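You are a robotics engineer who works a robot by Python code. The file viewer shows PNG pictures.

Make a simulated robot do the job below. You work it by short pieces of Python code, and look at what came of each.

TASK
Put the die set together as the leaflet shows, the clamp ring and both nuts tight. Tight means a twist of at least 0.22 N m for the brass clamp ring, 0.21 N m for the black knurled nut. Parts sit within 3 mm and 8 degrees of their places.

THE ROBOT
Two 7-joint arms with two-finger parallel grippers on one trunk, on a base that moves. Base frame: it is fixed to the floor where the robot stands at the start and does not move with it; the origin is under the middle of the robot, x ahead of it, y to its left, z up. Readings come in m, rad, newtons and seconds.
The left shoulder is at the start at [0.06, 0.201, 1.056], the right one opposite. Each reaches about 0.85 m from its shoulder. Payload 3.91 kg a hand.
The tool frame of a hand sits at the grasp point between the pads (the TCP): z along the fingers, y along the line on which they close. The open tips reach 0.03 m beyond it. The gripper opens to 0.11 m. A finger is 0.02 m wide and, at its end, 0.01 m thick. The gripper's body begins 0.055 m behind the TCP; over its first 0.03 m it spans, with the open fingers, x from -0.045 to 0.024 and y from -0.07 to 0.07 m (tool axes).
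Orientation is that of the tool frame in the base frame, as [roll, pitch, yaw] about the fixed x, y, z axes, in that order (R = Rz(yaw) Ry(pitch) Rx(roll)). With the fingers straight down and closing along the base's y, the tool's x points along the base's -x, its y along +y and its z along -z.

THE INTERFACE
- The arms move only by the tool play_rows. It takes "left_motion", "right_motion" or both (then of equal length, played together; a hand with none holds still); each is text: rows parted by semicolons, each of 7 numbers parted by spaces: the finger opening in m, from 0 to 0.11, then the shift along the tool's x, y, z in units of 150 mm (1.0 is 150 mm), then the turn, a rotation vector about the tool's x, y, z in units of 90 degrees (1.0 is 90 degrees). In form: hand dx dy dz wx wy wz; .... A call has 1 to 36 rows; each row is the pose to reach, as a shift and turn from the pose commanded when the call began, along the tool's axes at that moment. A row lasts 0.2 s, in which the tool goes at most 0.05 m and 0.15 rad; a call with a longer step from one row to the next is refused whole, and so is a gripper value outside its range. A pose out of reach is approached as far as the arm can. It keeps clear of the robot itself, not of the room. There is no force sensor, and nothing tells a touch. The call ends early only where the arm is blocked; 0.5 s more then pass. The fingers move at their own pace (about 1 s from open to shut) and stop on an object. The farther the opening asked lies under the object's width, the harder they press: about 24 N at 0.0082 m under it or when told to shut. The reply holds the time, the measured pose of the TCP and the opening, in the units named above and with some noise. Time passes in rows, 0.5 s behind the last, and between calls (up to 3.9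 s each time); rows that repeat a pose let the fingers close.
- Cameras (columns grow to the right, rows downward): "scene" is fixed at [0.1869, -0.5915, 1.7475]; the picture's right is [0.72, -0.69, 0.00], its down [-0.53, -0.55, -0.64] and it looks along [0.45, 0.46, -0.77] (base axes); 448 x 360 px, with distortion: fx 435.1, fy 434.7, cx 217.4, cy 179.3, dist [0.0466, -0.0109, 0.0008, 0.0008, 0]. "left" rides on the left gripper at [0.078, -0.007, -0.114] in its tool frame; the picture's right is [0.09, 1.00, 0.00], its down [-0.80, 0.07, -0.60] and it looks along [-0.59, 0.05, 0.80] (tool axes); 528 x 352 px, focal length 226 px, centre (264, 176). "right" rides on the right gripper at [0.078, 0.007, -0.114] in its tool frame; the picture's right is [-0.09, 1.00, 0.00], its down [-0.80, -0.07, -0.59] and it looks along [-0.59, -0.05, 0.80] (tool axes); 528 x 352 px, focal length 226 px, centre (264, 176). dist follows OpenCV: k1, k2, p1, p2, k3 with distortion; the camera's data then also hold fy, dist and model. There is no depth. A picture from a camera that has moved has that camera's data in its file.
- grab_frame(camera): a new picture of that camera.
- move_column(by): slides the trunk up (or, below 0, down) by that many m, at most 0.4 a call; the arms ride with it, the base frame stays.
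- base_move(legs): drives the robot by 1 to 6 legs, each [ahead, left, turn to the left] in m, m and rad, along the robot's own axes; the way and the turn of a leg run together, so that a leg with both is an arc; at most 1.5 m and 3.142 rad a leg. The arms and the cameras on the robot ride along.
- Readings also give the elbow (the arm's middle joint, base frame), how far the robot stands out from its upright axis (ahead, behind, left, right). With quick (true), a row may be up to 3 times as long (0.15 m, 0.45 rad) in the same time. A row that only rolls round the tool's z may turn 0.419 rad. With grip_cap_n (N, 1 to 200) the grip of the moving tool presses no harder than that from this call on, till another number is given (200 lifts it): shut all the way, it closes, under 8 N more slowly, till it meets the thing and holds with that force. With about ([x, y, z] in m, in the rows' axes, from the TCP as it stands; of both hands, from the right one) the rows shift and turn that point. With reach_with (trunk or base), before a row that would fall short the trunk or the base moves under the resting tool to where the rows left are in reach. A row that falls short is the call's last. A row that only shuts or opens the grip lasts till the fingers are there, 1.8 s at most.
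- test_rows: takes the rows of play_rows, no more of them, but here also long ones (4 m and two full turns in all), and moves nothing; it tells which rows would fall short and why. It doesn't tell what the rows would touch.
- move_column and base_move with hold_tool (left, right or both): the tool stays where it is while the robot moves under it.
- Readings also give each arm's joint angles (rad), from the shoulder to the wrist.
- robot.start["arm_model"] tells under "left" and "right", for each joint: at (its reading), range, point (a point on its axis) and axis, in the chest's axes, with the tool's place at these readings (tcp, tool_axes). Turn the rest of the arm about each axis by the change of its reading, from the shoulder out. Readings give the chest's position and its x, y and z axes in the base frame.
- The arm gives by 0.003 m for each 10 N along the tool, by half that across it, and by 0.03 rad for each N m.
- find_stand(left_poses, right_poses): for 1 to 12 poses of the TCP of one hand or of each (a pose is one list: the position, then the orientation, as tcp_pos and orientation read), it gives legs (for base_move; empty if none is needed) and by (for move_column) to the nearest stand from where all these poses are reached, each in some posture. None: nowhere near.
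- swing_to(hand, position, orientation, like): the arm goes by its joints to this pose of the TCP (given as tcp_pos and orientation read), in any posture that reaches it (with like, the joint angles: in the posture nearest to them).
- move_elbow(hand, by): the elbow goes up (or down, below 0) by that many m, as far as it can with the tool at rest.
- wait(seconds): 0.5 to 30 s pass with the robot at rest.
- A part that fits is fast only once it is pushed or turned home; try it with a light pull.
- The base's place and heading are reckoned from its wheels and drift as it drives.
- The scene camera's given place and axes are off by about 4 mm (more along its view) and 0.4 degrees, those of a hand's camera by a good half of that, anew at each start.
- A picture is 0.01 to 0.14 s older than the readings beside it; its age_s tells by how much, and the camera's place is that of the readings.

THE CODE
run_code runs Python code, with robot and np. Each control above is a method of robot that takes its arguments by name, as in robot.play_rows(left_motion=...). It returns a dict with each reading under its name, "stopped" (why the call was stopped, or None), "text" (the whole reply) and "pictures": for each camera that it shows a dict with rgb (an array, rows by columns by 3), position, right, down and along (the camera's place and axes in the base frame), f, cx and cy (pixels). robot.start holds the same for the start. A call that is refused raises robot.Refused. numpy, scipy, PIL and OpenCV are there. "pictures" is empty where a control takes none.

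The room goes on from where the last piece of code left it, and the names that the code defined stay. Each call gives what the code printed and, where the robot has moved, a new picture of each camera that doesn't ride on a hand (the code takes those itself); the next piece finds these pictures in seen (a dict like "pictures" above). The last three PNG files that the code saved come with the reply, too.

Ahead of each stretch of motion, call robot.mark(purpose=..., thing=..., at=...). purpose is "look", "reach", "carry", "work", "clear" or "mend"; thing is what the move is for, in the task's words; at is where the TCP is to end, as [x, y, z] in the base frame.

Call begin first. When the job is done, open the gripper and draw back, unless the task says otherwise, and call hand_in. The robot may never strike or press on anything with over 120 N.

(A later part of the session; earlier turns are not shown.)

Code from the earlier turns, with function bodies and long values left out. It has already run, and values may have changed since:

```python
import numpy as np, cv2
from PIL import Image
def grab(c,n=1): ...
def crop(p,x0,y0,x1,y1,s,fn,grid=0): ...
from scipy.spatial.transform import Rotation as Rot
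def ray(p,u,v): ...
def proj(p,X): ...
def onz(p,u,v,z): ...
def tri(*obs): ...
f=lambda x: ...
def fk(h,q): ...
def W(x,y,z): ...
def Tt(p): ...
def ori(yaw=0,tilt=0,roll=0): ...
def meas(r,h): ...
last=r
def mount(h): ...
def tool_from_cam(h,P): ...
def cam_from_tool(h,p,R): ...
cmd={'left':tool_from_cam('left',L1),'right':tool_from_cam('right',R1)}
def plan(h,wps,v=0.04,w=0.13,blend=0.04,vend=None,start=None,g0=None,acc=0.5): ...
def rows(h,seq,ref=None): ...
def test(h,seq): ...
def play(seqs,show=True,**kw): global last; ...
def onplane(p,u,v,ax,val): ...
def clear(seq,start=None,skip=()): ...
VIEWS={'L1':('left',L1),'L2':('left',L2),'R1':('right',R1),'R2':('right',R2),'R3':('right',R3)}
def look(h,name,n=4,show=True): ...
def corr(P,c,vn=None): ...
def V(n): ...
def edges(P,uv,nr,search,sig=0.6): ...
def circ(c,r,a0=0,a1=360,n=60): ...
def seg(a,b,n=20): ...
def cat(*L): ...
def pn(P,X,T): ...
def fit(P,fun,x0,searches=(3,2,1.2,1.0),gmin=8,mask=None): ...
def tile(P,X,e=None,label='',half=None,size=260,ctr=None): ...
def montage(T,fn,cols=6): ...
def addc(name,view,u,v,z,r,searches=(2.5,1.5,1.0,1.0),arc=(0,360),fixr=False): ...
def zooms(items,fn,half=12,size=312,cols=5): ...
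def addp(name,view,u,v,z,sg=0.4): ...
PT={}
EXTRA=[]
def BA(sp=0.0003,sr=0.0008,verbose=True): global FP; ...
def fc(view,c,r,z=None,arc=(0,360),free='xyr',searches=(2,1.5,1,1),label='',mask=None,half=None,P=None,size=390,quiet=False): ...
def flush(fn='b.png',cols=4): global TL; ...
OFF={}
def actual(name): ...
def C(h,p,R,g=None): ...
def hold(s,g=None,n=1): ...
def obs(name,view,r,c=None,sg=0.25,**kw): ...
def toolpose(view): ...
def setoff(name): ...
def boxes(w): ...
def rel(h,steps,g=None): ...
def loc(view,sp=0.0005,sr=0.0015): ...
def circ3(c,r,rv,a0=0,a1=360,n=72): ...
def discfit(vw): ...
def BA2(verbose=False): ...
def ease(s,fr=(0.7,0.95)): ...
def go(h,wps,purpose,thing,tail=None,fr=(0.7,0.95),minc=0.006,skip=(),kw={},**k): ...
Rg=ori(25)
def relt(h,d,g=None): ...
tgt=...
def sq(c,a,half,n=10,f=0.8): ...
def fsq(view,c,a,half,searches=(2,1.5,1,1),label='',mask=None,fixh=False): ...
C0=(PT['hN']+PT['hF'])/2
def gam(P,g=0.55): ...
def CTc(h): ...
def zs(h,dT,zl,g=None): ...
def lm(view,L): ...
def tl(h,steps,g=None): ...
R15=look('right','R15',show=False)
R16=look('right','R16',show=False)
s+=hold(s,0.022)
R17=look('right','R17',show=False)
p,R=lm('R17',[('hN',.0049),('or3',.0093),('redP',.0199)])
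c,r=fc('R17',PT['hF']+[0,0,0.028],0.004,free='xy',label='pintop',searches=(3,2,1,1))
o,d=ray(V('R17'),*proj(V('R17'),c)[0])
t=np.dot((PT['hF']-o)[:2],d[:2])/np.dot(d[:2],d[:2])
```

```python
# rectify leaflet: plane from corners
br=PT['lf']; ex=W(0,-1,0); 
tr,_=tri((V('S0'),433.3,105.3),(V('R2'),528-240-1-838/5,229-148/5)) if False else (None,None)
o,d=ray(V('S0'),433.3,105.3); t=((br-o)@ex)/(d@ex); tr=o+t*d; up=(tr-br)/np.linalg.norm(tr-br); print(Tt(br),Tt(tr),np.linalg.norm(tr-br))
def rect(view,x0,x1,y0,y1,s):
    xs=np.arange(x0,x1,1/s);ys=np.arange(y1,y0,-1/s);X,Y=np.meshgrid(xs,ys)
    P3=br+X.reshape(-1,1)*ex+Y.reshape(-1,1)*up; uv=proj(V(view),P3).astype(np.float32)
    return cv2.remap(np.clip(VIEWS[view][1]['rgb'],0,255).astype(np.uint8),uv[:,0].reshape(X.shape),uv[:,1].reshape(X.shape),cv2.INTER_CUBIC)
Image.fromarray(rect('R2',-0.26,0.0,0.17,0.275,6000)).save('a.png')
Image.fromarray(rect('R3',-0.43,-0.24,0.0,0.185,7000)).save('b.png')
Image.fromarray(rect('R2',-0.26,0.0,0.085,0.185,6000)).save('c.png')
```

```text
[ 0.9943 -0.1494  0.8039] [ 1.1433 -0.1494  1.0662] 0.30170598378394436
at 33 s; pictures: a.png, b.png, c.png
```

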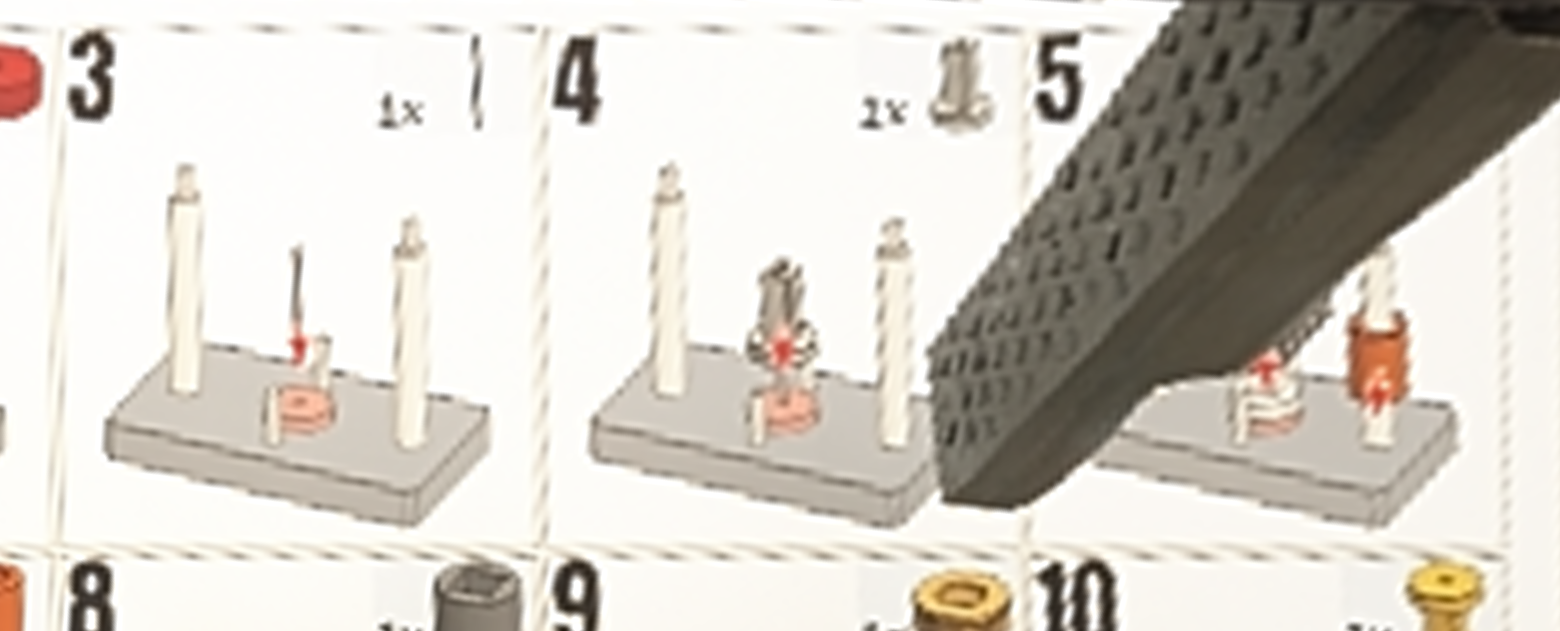

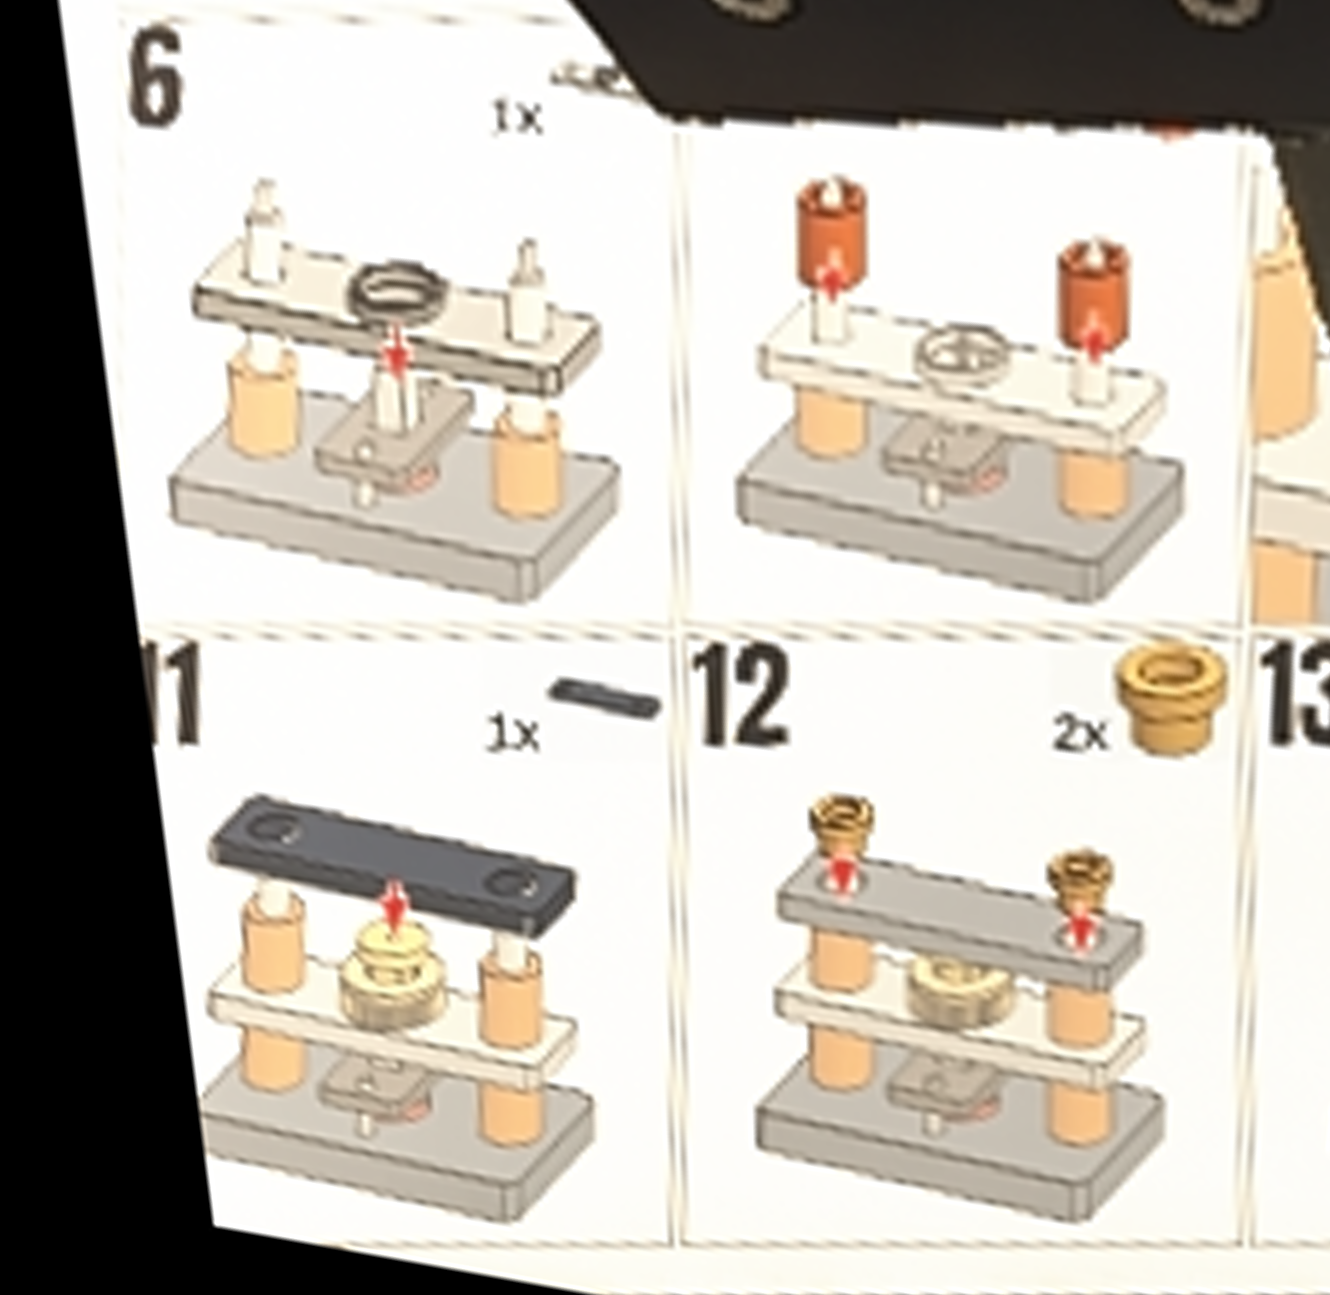

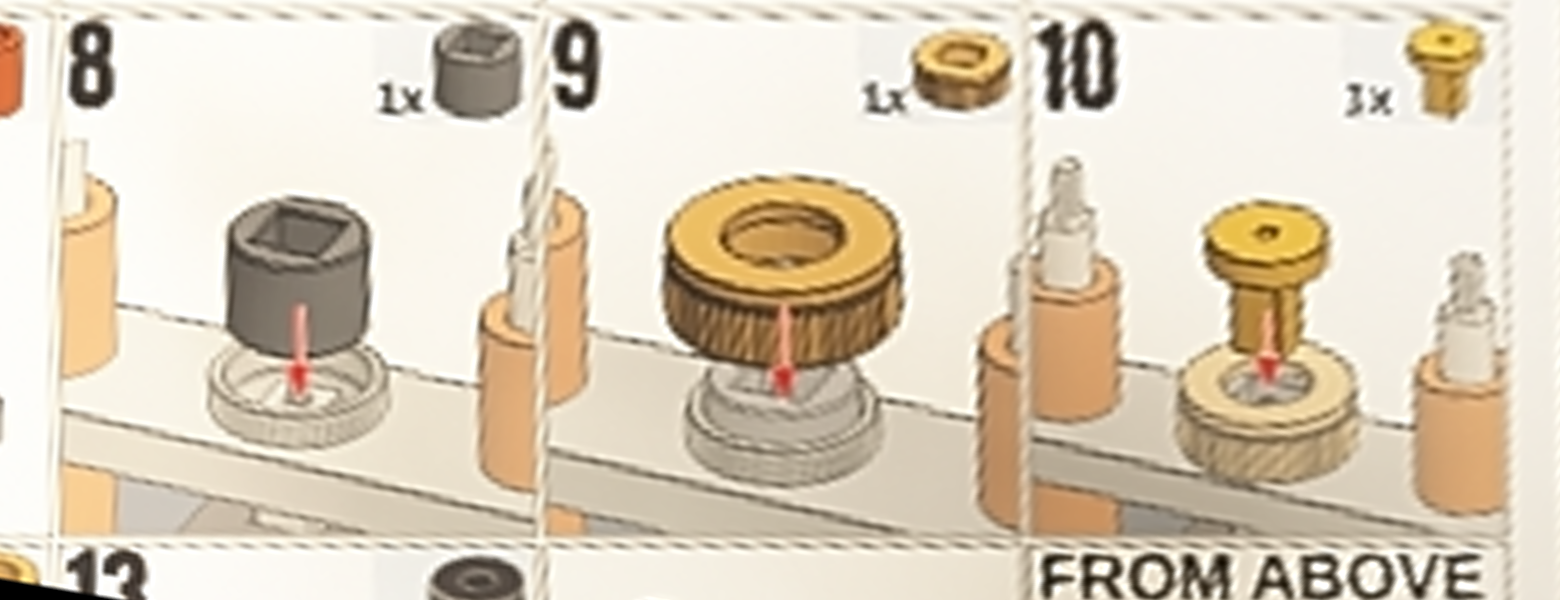

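```python
setoff('R11');pg=PT['p2T']+[0,0,0.0105];print(Tt(pg))
p0=cmd['right'][0]
go('right',[(p0+[0,0,0.06],None,0.024),C('right',W(0.705,-0.05,0.955),Rg,0.024),C('right',pg+[0,0,0.065],Rg,0.024),C('right',pg,Rg,0.024)],'reach','the second dowel pin')
R18=look('right','R18')
p,R=lm('R18',[('yel',.0199),('ndT',.0025),('p2T',.004)])
print(R.T@(PT['p2T']-p));c,r=fc('R18',PT['p2T'],0.004,label='p2T');print(R.T@(c-p));flush()
```

```text
[ 0.7235 -0.2082  0.87  ]
clear (0.0154, 'postR', 'cam', 0) rows 13 every row is in reach
right t=35.8 T [ 0.7227 -0.2079  0.8711] err mm [-1.3679  0.2823  1.7435] rot [0.0013 0.001  0.002 ] grip 0.0239 q [0.351, 0.705, 0.436, 1.791, -0.848, 0.894, 0.171] col [-0.5, 0.09]
R18 tcpT [ 0.7212 -0.2084  0.8713] err mm [-2.9546 -0.2398  1.9622] rot [0.0019 0.0008 0.0057]
   d mm [-1.3  -0.74  0.  ]
   d mm [-1.13 -0.65  0.  ]
   d mm [-1.03 -0.58  0.  ]
loc R18 [ 1.3376  0.3989 -0.1751 -0.0877 -0.0241  0.7398] res [ 0.2  0.6 -0.2  0.   0.1 -0.5]
R18 vis tcp [ 0.7224 -0.2077  0.8711] err [-1.7164  0.4006  1.7869] rot [1.7769 0.7939 6.4392]
[-0.0008 -0.0009  0.0116]
p2T R18 T [ 0.7236 -0.2082  0.8595] d 8.28 med 0.17
[-0.0009 -0.0009  0.0116]
at 36 s; pictures: scene, a.png, b.png
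```

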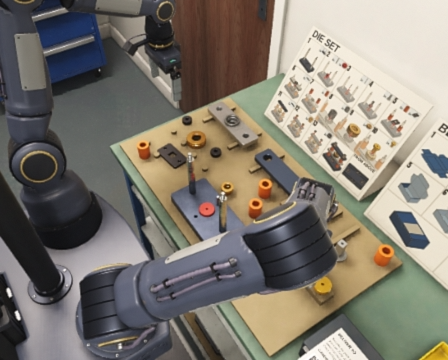

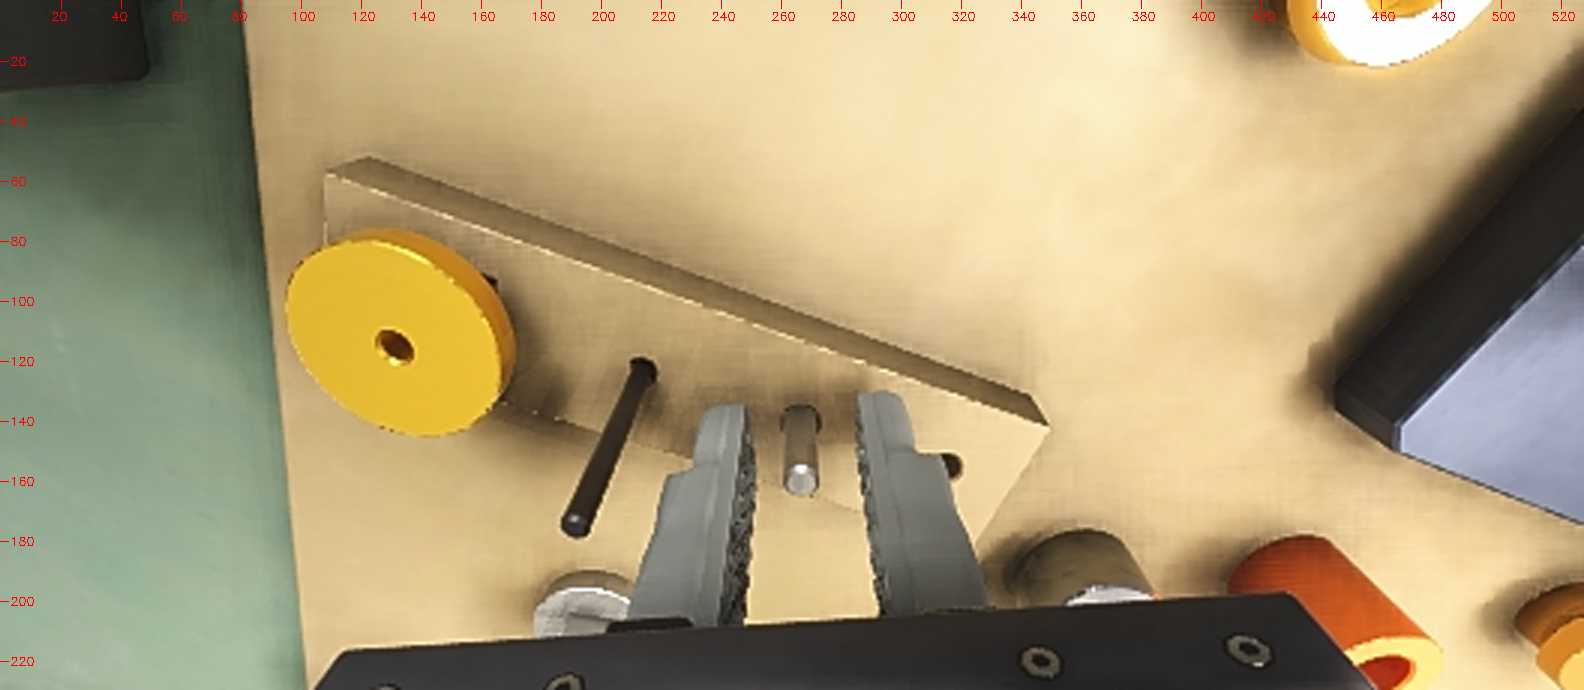

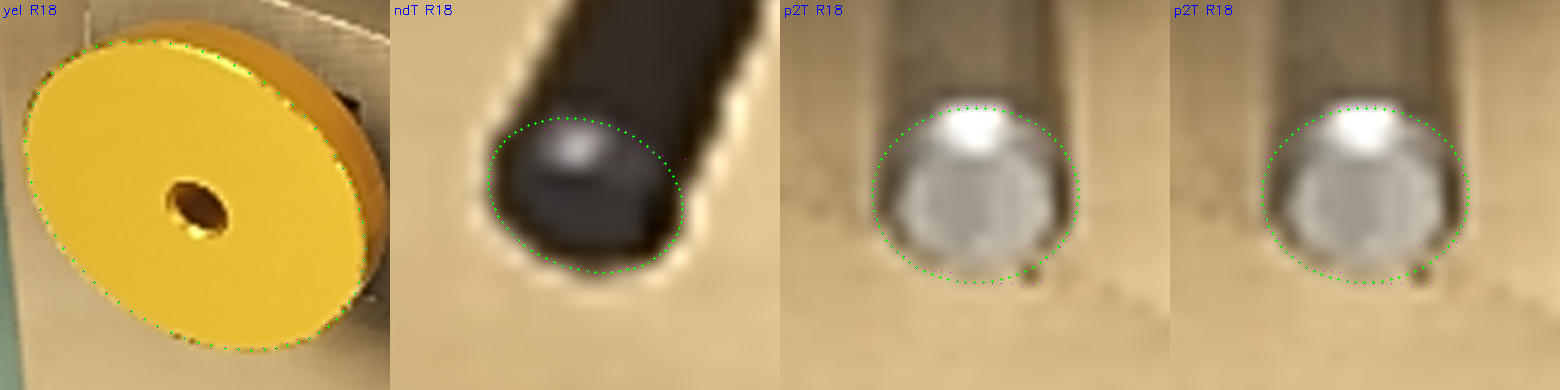

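```python
robot.mark(purpose='reach',thing='the second dowel pin',at=pg.tolist())
play({'right':[relt('right',(-0.7,-0.9,0),0.018),relt('right',(-0.7,-0.9,0),0.0)]})
R19=look('right','R19',show=False)
p,R=lm('R19',[('yel',.0199),('ndT',.0025)]);TL=[]
c,r=fc('R19',PT['p2T'],0.004,label='p2T',free='xy');inh=R.T@(c-p);print(inh,Tt(c-PT['p2T']))
DIE=(W(2.3,-0.7,-0.4)/1000,Rot.from_rotvec(W(0.002,0,-0.003)).as_matrix())
if 0.005<last['right_gripper_width']<0.0095:
    OFF['right']=DIE;tgt=PT['hN']+[0,0,0.003+0.0432]-Rg@inh
    p0=cmd['right'][0]
    go('right',[(p0+[0,0,0.07],None,None),C('right',W(0.70,-0.05,0.955),Rg),C('right',W(0.64,0.02,0.955),Rg),C('right',tgt+[0,0,0.045],Rg),C('right',tgt,Rg)],'carry','the second dowel pin',acc=0.34,fr=(0.7,0.95,1))
    R20=look('right','R20')
    crop(gam(R20),240,105,300,175,12,'c.png',5)
```

```text
right t=36.7 T [ 0.7234 -0.2077  0.87  ] err mm [-1.6934  0.9351  0.6433] rot [0.0022 0.0037 0.002 ] grip 0.0071 q [0.351, 0.709, 0.435, 1.787, -0.848, 0.895, 0.171] col [-0.5, 0.09]
R19 tcpT [ 0.7226 -0.2083  0.8703] err mm [-2.496  0.362  0.936] rot [0.0027 0.0015 0.0043]
   d mm [-0.46 -0.37  0.  ]
   d mm [-0.35 -0.37  0.  ]
loc R19 [ 0.4801  0.27   -0.0591 -0.094  -0.0972  0.2234] res [-0.   0.3  0.1 -0.2]
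R19 vis tcp [ 0.723  -0.2079  0.8702] err [-2.0752  0.7165  0.8766] rot [2.6567 1.3911 4.5281]
p2T R19 T [ 0.723  -0.2074  0.8595] d 8.00 med 0.20
[-0.0002  0.0005  0.0107] [-0.0005  0.0008  0.    ]
clear (0.0033, 'postR', 'body', 9) rows 15 every row is in reach
Traceback (most recent call last):
  File "code41", line 11, in <module>
    go('right',[(p0+[0,0,0.07],None,None),C('right',W(0.70,-0.05,0.955),Rg),C('right',W(0.64,0.02,0.955),Rg),C('right',tgt+[0,0,0.045],Rg),C('right',tgt,Rg)],'carry','the second dowel pin',acc=0.34,fr=(0.7,0.95,1))
    ~~^^^^^^^^^^^^^^^^^^^^^^^^^^^^^^^^^^^^^^^^^^^^^^^^^^^^^^^^^^^^^^^^^^^^^^^^^^^^^^^^^^^^^^^^^^^^^^^^^^^^^^^^^^^^^^^^^^^^^^^^^^^^^^^^^^^^^^^^^^^^^^^^^^^^^^^^^^^^^^^^^^^^^^^^^^^^^^^^^^^^^^^^^^^^^^^^^^^^^^^^^^^^^^^^
  File "code30", line 16, in go
    if c[0]<minc or 'every row' not in t['text']: raise RuntimeError('not moved')
                                                  ^^^^^^^^^^^^^^^^^^^^^^^^^^^^^^^
RuntimeError: not moved
at 37 s; pictures: scene
```

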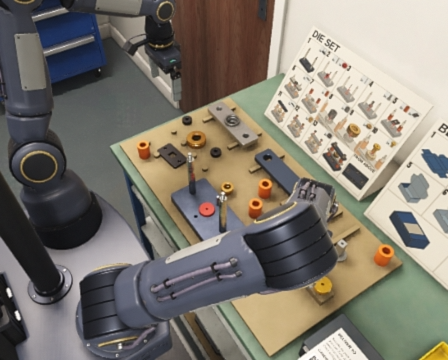

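```python
go('right',[(p0+[0,0,0.07],None,None),C('right',W(0.70,-0.05,0.96),Rg),C('right',W(0.64,0.025,0.965),Rg),C('right',tgt+[0,0,0.065],Rg),C('right',tgt,Rg)],'carry','the second dowel pin',acc=0.34,fr=(0.7,0.95,1),blend=0.04)
R20=look('right','R20')
crop(gam(R20),240,105,300,175,12,'c.png',5)
```

```text
clear (0.0119, 'postR', 'body', 10) rows 16 every row is in reach
right t=40.0 T [0.5922 0.0242 0.8944] err mm [-0.1344 -0.9371  0.6864] rot [0.0004 0.0033 0.0023] grip 0.0071 q [-0.265, 0.792, 0.497, 2.0, -0.857, 0.871, 0.951] col [-0.5, 0.09]
R20 tcpT [0.5921 0.0268 0.8941] err mm [-0.2448  1.6495  0.3544] rot [0.0002 0.0012 0.0053]
at 40 s; pictures: scene, a.png, c.png
```

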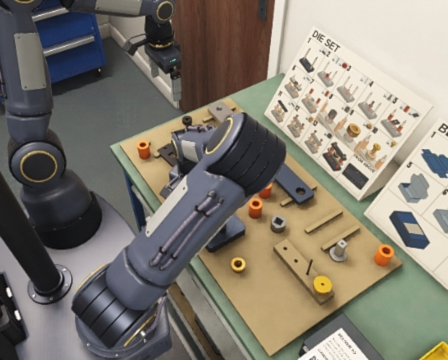

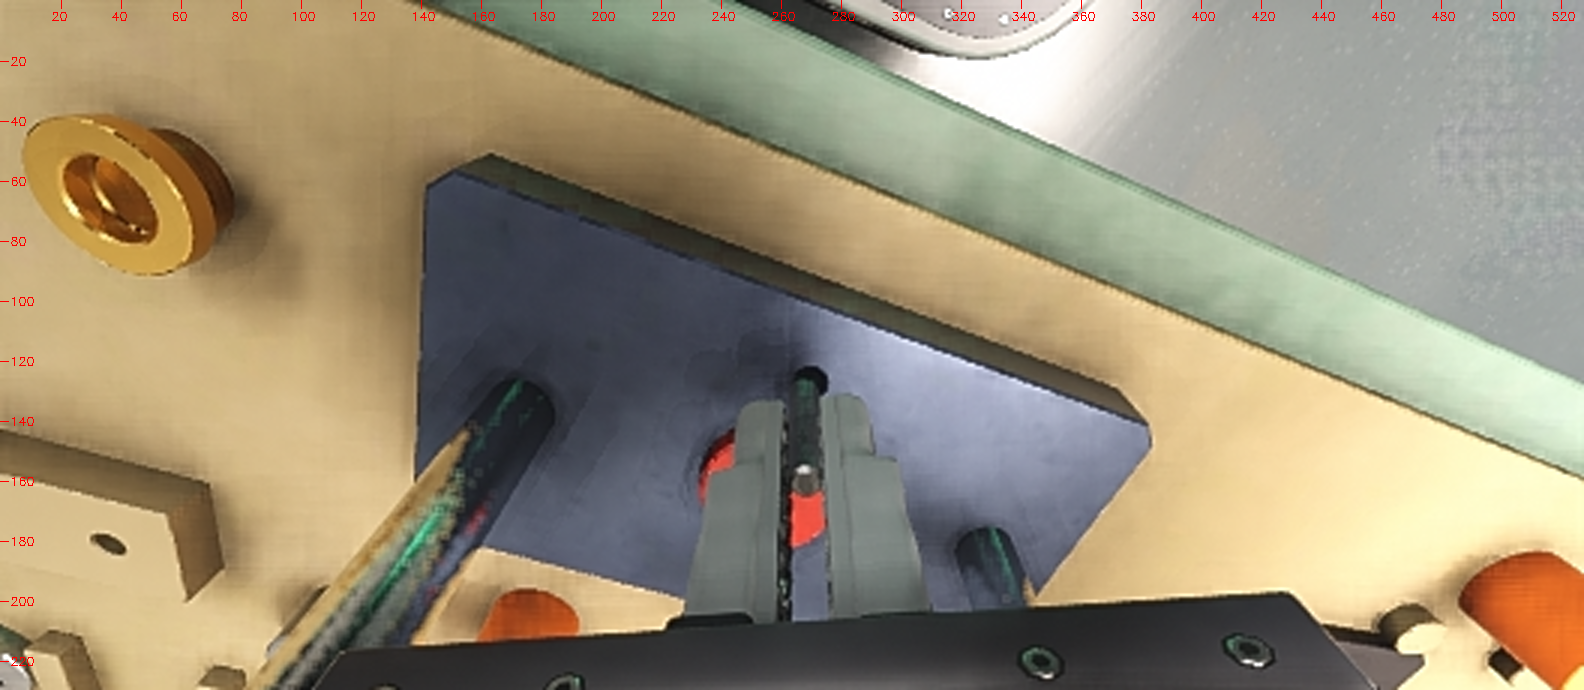

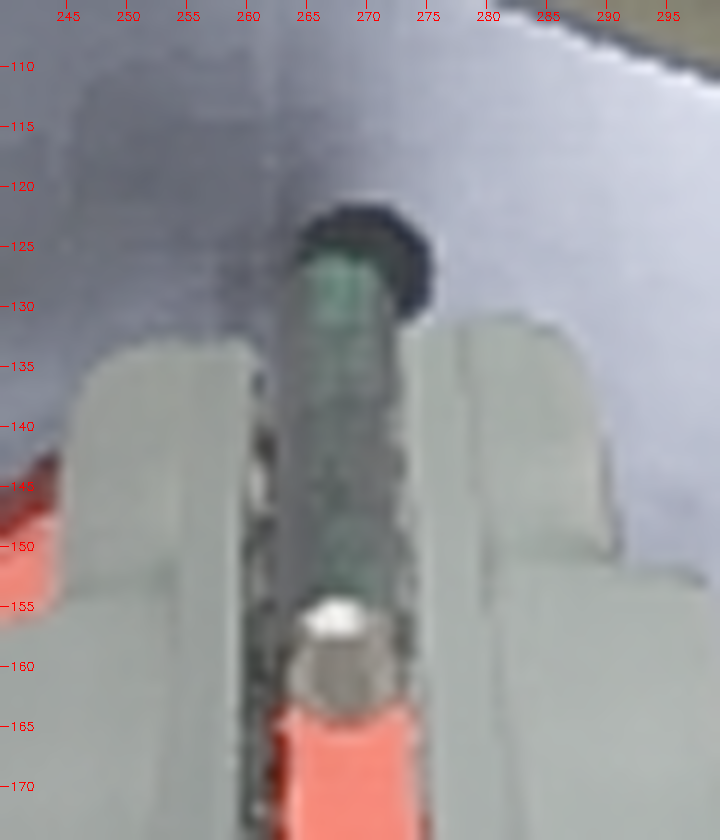

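```python
PT['fR']=C0+W(0.0003,-0.0722,0);PT['fL']=C0+W(0.0004,0.0722,0)
obs('bush2','R20',0.0167,searches=(3,2,1,1));obs('hN','R20',0.0049,arc=(90,280),free='xy',searches=(3,2,1,1),sg=0.2)
obs('fR','R20',0.00905,arc=(90,240),free='xy',searches=(3,2,1,1),half=25);obs('fL','R20',0.00905,arc=(150,300),free='xy',searches=(3,2,1,1),half=25)
p,R=lm('R20',[]);flush()
print('hole in hand',R.T@(PT['hN']-p))
K=CTc('right');print('top',onplane(K,267.7,159.8,2,0.0107),'bottom near edge',onplane(K,267.4,125.4,2,0.0107+0.0432-0.001))
print('prev pin: top',onplane(K,267.8,154.5,2,0.0155),'bottom near edge',onplane(K,267.2,122.7,2,0.0155+0.0432-0.001))
```

```text
bush2 R20 T [ 0.6036 -0.14    0.836 ] d 33.89 med 0.15
   d mm [-0.06  2.1   0.  ]
hN R20 T [0.59   0.028  0.8372] d 9.80 med 0.11
   d mm [0.01 1.63 0.  ]
fR R20 T [ 0.6241 -0.0437  0.8375] d 18.10 med 0.15
   d mm [0.06 2.05 0.  ]
fL R20 T [0.6241 0.0999 0.8375] d 18.10 med 0.09
   d mm [-0.05  1.28  0.  ]
loc R20 [-0.5585 -1.6576  0.4932  0.0865  0.0127  0.1301] res [ 0.1  0.3 -0.   0.2 -1.  -0.8  0.5  0.1]
R20 vis tcp [0.5919 0.0251 0.8946] err [-0.4858 -0.0832  0.8479] rot [0.249  1.2493 5.4298]
hole in hand [0.0011 0.0019 0.0573]
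top [-0.0001 -0.0002  0.0107] bottom near edge [0.0049 0.0004 0.0529]
prev pin: top [0.001  0.     0.0155] bottom near edge [0.0051 0.0003 0.0577]
at 40 s; pictures: b.png
```

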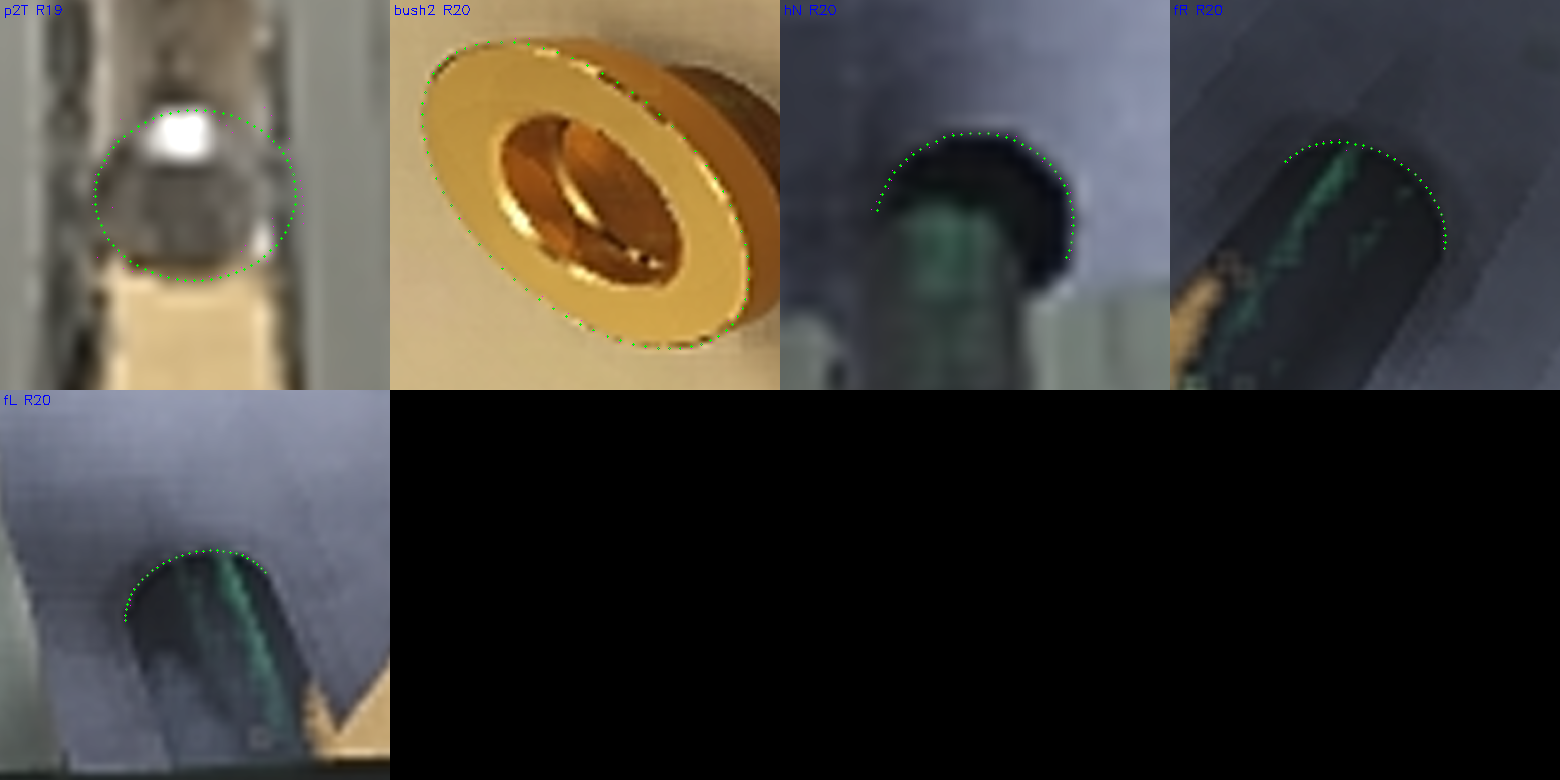

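```python
robot.mark(purpose='carry',thing='the second dowel pin',at=(PT['hN']+[0,0,0.044]).tolist())
play({'right':tl('right',[(0.9,1.8,0.5),(0.9,1.8,2),(0.9,1.8,4),(0.9,1.8,6),(0.9,1.8,6.5)])}); R21=look('right','R21',show=False)
def feet(vw,aR=(90,240),aL=(150,300)):
    if aR: obs('fR',vw,0.00905,arc=aR,free='xy',searches=(3,2,1,1),half=25,quiet=True)
    if aL: obs('fL',vw,0.00905,arc=aL,free='xy',searches=(3,2,1,1),half=25,quiet=True)
feet('R21');p,R=lm('R21',[('bush2',.0168)]);TL=[]
print('hole in hand',R.T@(PT['hN']-p));crop(gam(R21),240,105,300,175,12,'c.png',5)
```

```text
right t=41.3 T [0.5899 0.0256 0.8872] err mm [-0.8615 -0.809  -0.0161] rot [-0.0047  0.002   0.0043] grip 0.0071 q [-0.279, 0.81, 0.482, 2.004, -0.873, 0.855, 0.972] col [-0.5, 0.09]
R21 tcpT [0.5908 0.0269 0.8873] err mm [-0.0184  0.5202  0.0621] rot [-0.0035  0.0025  0.0037]
   d mm [1.04 0.35 0.  ]
   d mm [ 1.02 -0.01  0.  ]
   d mm [0.77 0.09 0.  ]
loc R21 [-0.9385 -0.0342 -0.024   0.3592  0.0311  0.7654] res [-0.9 -0.9  0.8  0.1  0.2  0.4]
R21 vis tcp [0.5898 0.0267 0.8873] err [-0.9361  0.3117  0.039 ] rot [-3.1864  2.56    4.4644]
hole in hand [-0.0001 -0.0004  0.05  ]
at 41 s; pictures: scene, c.png
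```

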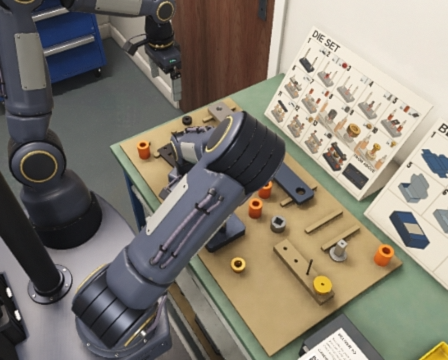

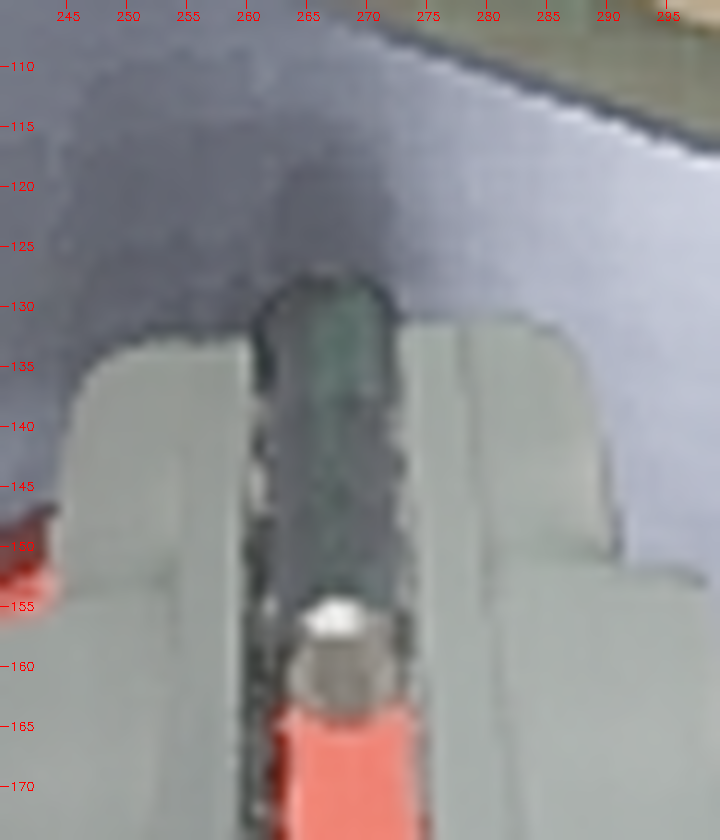

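```python
robot.mark(purpose='carry',thing='the second dowel pin',at=(PT['hN']+[0,0,0.043]).tolist())
s=tl('right',[(0,-0.2,3),(0,-0.3,6),(0,-0.3,7),(0,-0.3,7)]);s+=hold(s,0.02)
play({'right':s}); R22=look('right','R22',show=False)
feet('R22');p,R=lm('R22',[('bush2',.0168)]);TL=[]
c,r=fc('R22',PT['hN']+[0,0,0.033],0.004,free='xy',label='pintop',searches=(3,2,1,1));print(Tt(c-PT['hN'])*1000)
crop(gam(R22),240,105,300,175,8,'c.png',5);TL=[]
for yaw in (25,35,45,55,65): print(yaw,clear([(C0+[0,0,0.048],ori(yaw),0.016)]))
BA2()
print([ (k,Tt(PT[k])) for k in('ndT','ndH','redP','hN','hF','fL','fR')])
```

```text
right t=42.8 T [0.5896 0.0271 0.8813] err mm [-1.2664  0.9231  1.0844] rot [-0.0039  0.0002  0.0043] grip 0.0198 q [-0.284, 0.824, 0.469, 2.009, -0.887, 0.836, 0.984] col [-0.5, 0.09]
R22 tcpT [0.589  0.0278 0.8812] err mm [-1.884   1.6146  1.0096] rot [-0.0026  0.0022  0.0043]
   d mm [0.09 0.63 0.  ]
   d mm [0.25 0.59 0.  ]
   d mm [-0.17  0.42  0.  ]
loc R22 [-0.0908 -0.5639 -0.1658 -0.0468  0.0129  1.017 ] res [-0.7 -0.5  0.4 -0.2  0.1  0.5]
R22 vis tcp [0.589  0.0272 0.8811] err [-1.8709  1.0433  0.8437] rot [-2.6417  2.1655  5.3068]
pintop R22 T [0.5902 0.0264 0.8702] d 8.00 med 0.17
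[ 0.2101  0.0223 33.    ]
25 (0.0026, 'postL', 'body', 0)
35 (0.0085, 'postL', 'body', 0)
45 (0.0154, 'postL', 'motor', 0)
55 (0.0062, 'postR', 'cam', 0)
65 (-0.0056, 'postR', 'cam', 0)
cost 39.785628814620864 n 232 FP [0.03   0.0099 0.0011]
left [ 1.0532  1.2146 -2.5748 -0.0235  1.0191  0.3196] sd [0.3853 0.5009 0.7405 2.273  1.9039 1.4124]
right [-1.9598 -0.6902  0.5559 -1.178  -4.1152 -0.2672] sd [0.2675 0.5093 0.7666 2.5959 1.4512 1.2117]
scene [-7.2538  2.0693  5.9204  1.4401 -2.8561 -1.4547] sd [3.1831 3.7    2.0503 3.1893 2.7671 1.9741]
big {}
[('ndT', array([ 0.7237, -0.2481,  0.8941])), ('ndH', array([ 0.7237, -0.2483,  0.8323])), ('redP', array([0.623 , 0.0266, 0.8454])), ('hN', array([0.5899, 0.0267, 0.837 ])), ('hF', array([0.6575, 0.0266, 0.8377])), ('fL', array([0.6199, 0.0945, 0.8441])), ('fR', array([ 0.6229, -0.0448,  0.8393]))]
at 43 s; pictures: scene, c.png
```

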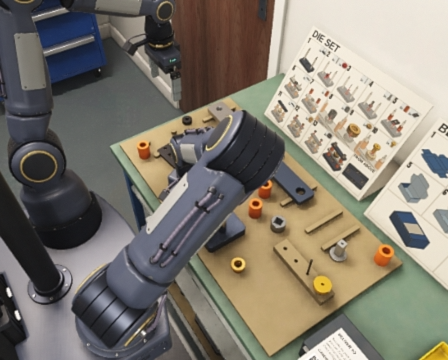

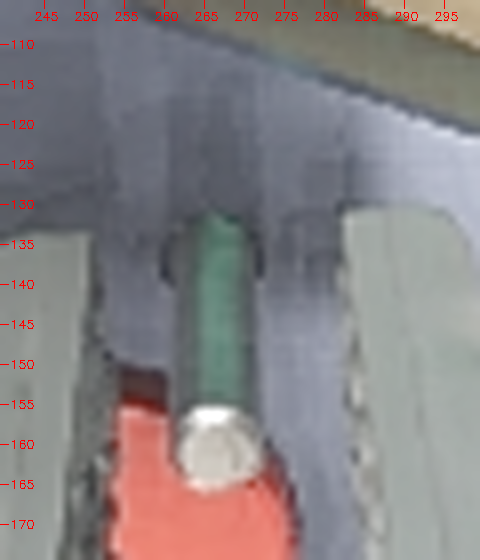

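```python
PT['fR']=C0+W(0.0003,-0.0722,0);PT['fL']=C0+W(0.0004,0.0722,0)
feet('R13',(60,220),(130,320));feet('R6',(60,230),None);TL=[]
EXTRA[:]=[lambda X:np.array([X('hN')[2]-X('hF')[2],X('hN')[2]-X('fL')[2],X('hN')[2]-X('fR')[2]])/0.0001,
          lambda X:(X('hN')+X('hF')-X('fL')-X('fR'))[:2]/0.0004,
          lambda X:np.array([X('or1')[2]-X('or2')[2],X('or3')[2]-X('or2')[2],X('or4')[2]-X('or2')[2],X('bush1')[2]-X('bush2')[2],X('stL')[2]-X('stR')[2],X('grL')[2]-X('grR')[2],X('blL')[2]-X('blR')[2]])/0.0002]
BA2();print([ (k,Tt(PT[k])) for k in('ndT','ndH','redP','hN','hF','fL','fR')])
C0=(PT['hN']+PT['hF']+PT['fL']+PT['fR'])/4
OFF['right']=(W(1.8,-0.5,-1.3)/1000,Rot.from_rotvec(W(-0.002,-0.001,-0.005)).as_matrix())
pg=(PT['ndT']+PT['ndH'])/2;pg[2]=0.872;Rn=ori(55)
p0=cmd['right'][0]
go('right',[(p0+[0,0,0.075],None,0.018),C('right',W(0.64,0.025,0.97),ori(28),0.018),C('right',W(0.70,-0.05,0.965),ori(35),0.016),C('right',pg+[0,0,0.08],Rn,0.016),C('right',pg,Rn,0.016)],'reach','the thin black pin',blend=0.04)
R23=look('right','R23')
```

```text
d mm [-0.13  0.24  0.  ]
   d mm [0.02 0.12 0.  ]
   d mm [-0.13  0.44  0.  ]
cost 42.656244378202636 n 250 FP [0.03   0.0099 0.0011]
left [ 1.089   1.2135 -2.5872 -0.0608  0.8345  0.2543] sd [0.364  0.4972 0.7389 2.2402 1.7846 1.4005]
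right [-2.0139 -0.7515  0.5205 -1.6038 -3.7994 -0.3349] sd [0.2326 0.4622 0.7596 2.2178 1.2462 1.1388]
scene [-6.8868  1.7975  6.1107  1.2754 -3.1482 -1.0735] sd [2.946  3.3136 1.9022 2.8425 2.5588 1.7195]
big {}
[('ndT', array([ 0.7237, -0.2482,  0.8942])), ('ndH', array([ 0.7237, -0.2483,  0.8324])), ('redP', array([0.623 , 0.0265, 0.8457])), ('hN', array([0.5899, 0.0266, 0.8374])), ('hF', array([0.6578, 0.0267, 0.8374])), ('fL', array([0.6242, 0.0986, 0.8374])), ('fR', array([ 0.624 , -0.0454,  0.8374]))]
clear (0.0139, 'postR', 'body', 2) rows 16 every row is in reach
right t=46.4 T [ 0.7229 -0.2488  0.8713] err mm [-2.6255 -0.1333  0.6   ] rot [-0.0036  0.0018 -0.0003] grip 0.0168 q [0.496, 0.7, 0.52, 1.772, -0.897, 0.934, -0.414] col [-0.5, 0.09]
R23 tcpT [ 0.7241 -0.2472  0.8714] err mm [-1.4011  1.4851  0.7018] rot [-0.0022  0.002   0.0005]
at 46 s; pictures: scene, a.png
```

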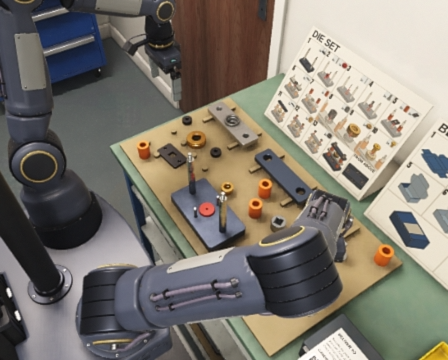

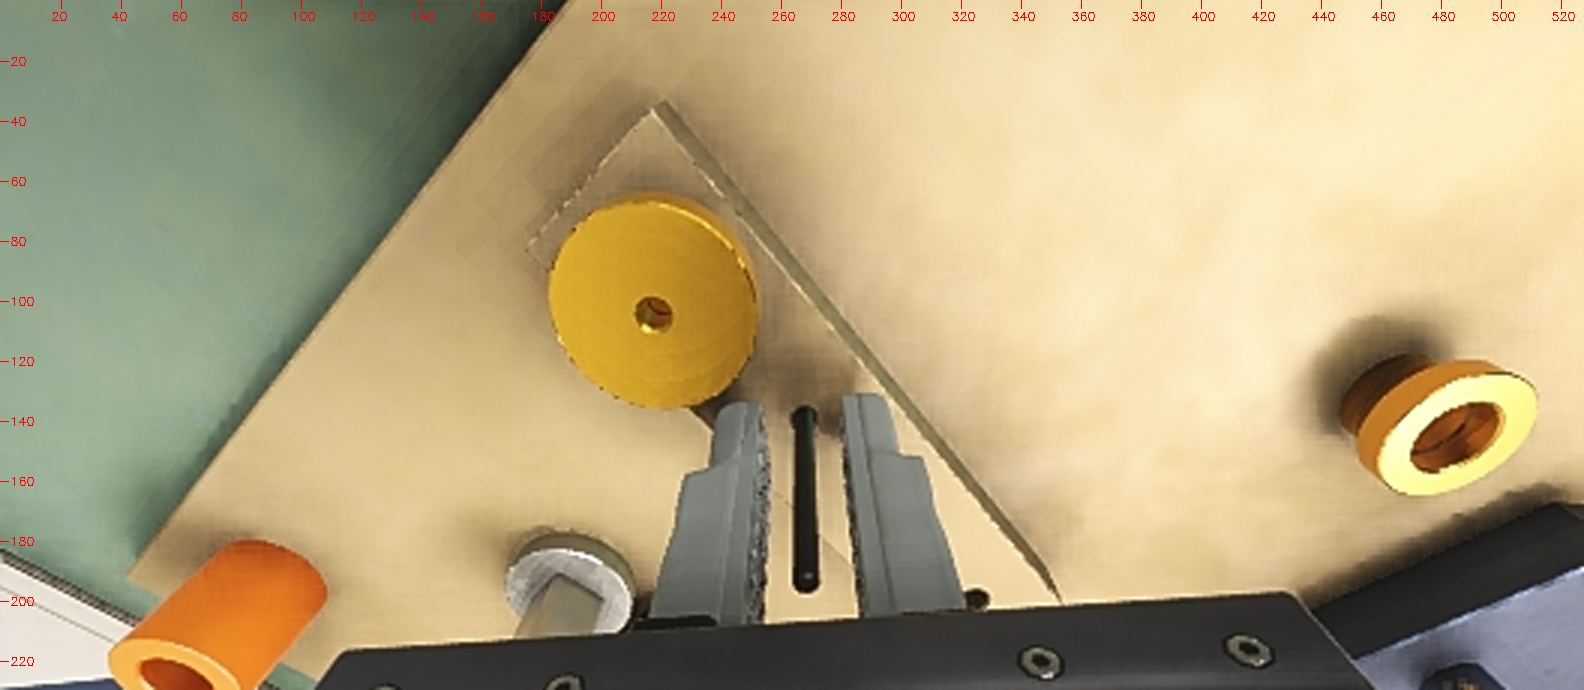

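```python
p,R=lm('R23',[('yel',.0199),('ndT',.0025),('bush2',.0168)]);TL=[]
print('top',R.T@(PT['ndT']-p),'hole',R.T@(PT['ndH']-p))
c,r=fc('R23',PT['ndT'],0.0025,label='ndT');dy=(R.T@(c-p))[1]*1000;print(dy)
robot.mark(purpose='reach',thing='the thin black pin',at=pg.tolist())
play({'right':[relt('right',(0,dy,0),0.012),relt('right',(0,dy,0),0.0)]})
R24=look('right','R24',show=False)
p,R=lm('R24',[('yel',.0199),('bush2',.0168)]);TL=[]
c,r=fc('R24',PT['ndT'],0.0025,label='ndT',free='xy');inh=R.T@(c-p);inH=R.T@(PT['ndH']-p);print(inh,inH,Tt(c-PT['ndT']))
crop(gam(R24),240,120,300,210,9,'b.png',5);TL=[]
if 0.002<last['right_gripper_width']<0.007:
    OFF['right']=(W(1.7,-0.7,-0.5)/1000,Rot.from_rotvec(W(0.002,0,-0.003)).as_matrix());Rg=ori(45)
    Lb=p[2]-0.815
    tgt=PT['redP']+[0,0,0.004+Lb]-Rg@np.r_[inH[:2],0]
    p0=cmd['right'][0]
    go('right',[(p0+[0,0,0.07],None,None),C('right',W(0.70,-0.07,0.965),Rg),C('right',W(0.655,0.015,0.965),Rg),C('right',tgt+[0,0,0.05],Rg),C('right',tgt,Rg)],'carry','the thin black pin',acc=0.34,fr=(0.7,0.95,1),blend=0.04)
    R25=look('right','R25')
    crop(gam(R25),240,110,300,210,10,'c.png',5)
```

```text
d mm [0.43 1.1  0.  ]
   d mm [0.62 0.88 0.  ]
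   d mm [0.32 1.17 0.  ]
loc R23 [-0.6646 -0.861  -0.0348 -0.7581 -0.5383 -0.2513] res [-0.9 -0.4  1.   0.1 -0.2  0.1]
R23 vis tcp [ 0.7236 -0.2482  0.8714] err [-1.894   0.5163  0.6646] rot [-2.8237  1.3086  0.2279]
top [-0.     -0.0001 -0.0229] hole [-0.0001 -0.      0.0389]
ndT R23 T [ 0.7238 -0.2483  0.8942] d 4.85 med 0.14
-0.26425917995314435
right t=47.4 T [ 0.723  -0.2485  0.8715] err mm [-2.7005  0.3513  0.7995] rot [-0.0024  0.0034 -0.0003] grip 0.004 q [0.496, 0.7, 0.52, 1.77, -0.895, 0.937, -0.414] col [-0.5, 0.09]
R24 tcpT [ 0.7242 -0.2469  0.8716] err mm [-1.4716  1.9572  0.9335] rot [-0.0018  0.0037  0.0006]
   d mm [0.31 0.86 0.  ]
   d mm [0.38 0.77 0.  ]
loc R24 [-0.4813 -0.7715  0.0503  0.0688  0.0966  0.0533] res [-0.1 -0.1  0.1  0. ]
R24 vis tcp [ 0.7239 -0.2478  0.8717] err [-1.8012  1.1095  0.984 ] rot [-1.7686  3.8512  0.6812]
ndT R24 T [ 0.7236 -0.2477  0.8942] d 5.00 med 0.15
[ 0.0003  0.0003 -0.0226] [ 0.0004 -0.0001  0.0392] [-0.0002  0.0004  0.    ]
clear (0.0164, 'postL', 'motor', 15) rows 16 every row is in reach
right t=50.7 T [0.6242 0.027  0.9066] err mm [-0.6853  0.8393  0.7362] rot [ 0.0012  0.0004 -0.0038] grip 0.004 q [-0.199, 0.82, 0.559, 1.899, -0.864, 0.963, 0.541] col [-0.5, 0.09]
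R25 tcpT [0.6227 0.0283 0.9063] err mm [-2.1156  2.0921  0.442 ] rot [ 0.0006  0.0004 -0.0013]
at 51 s; pictures: scene, b.png, a.png, c.png
```

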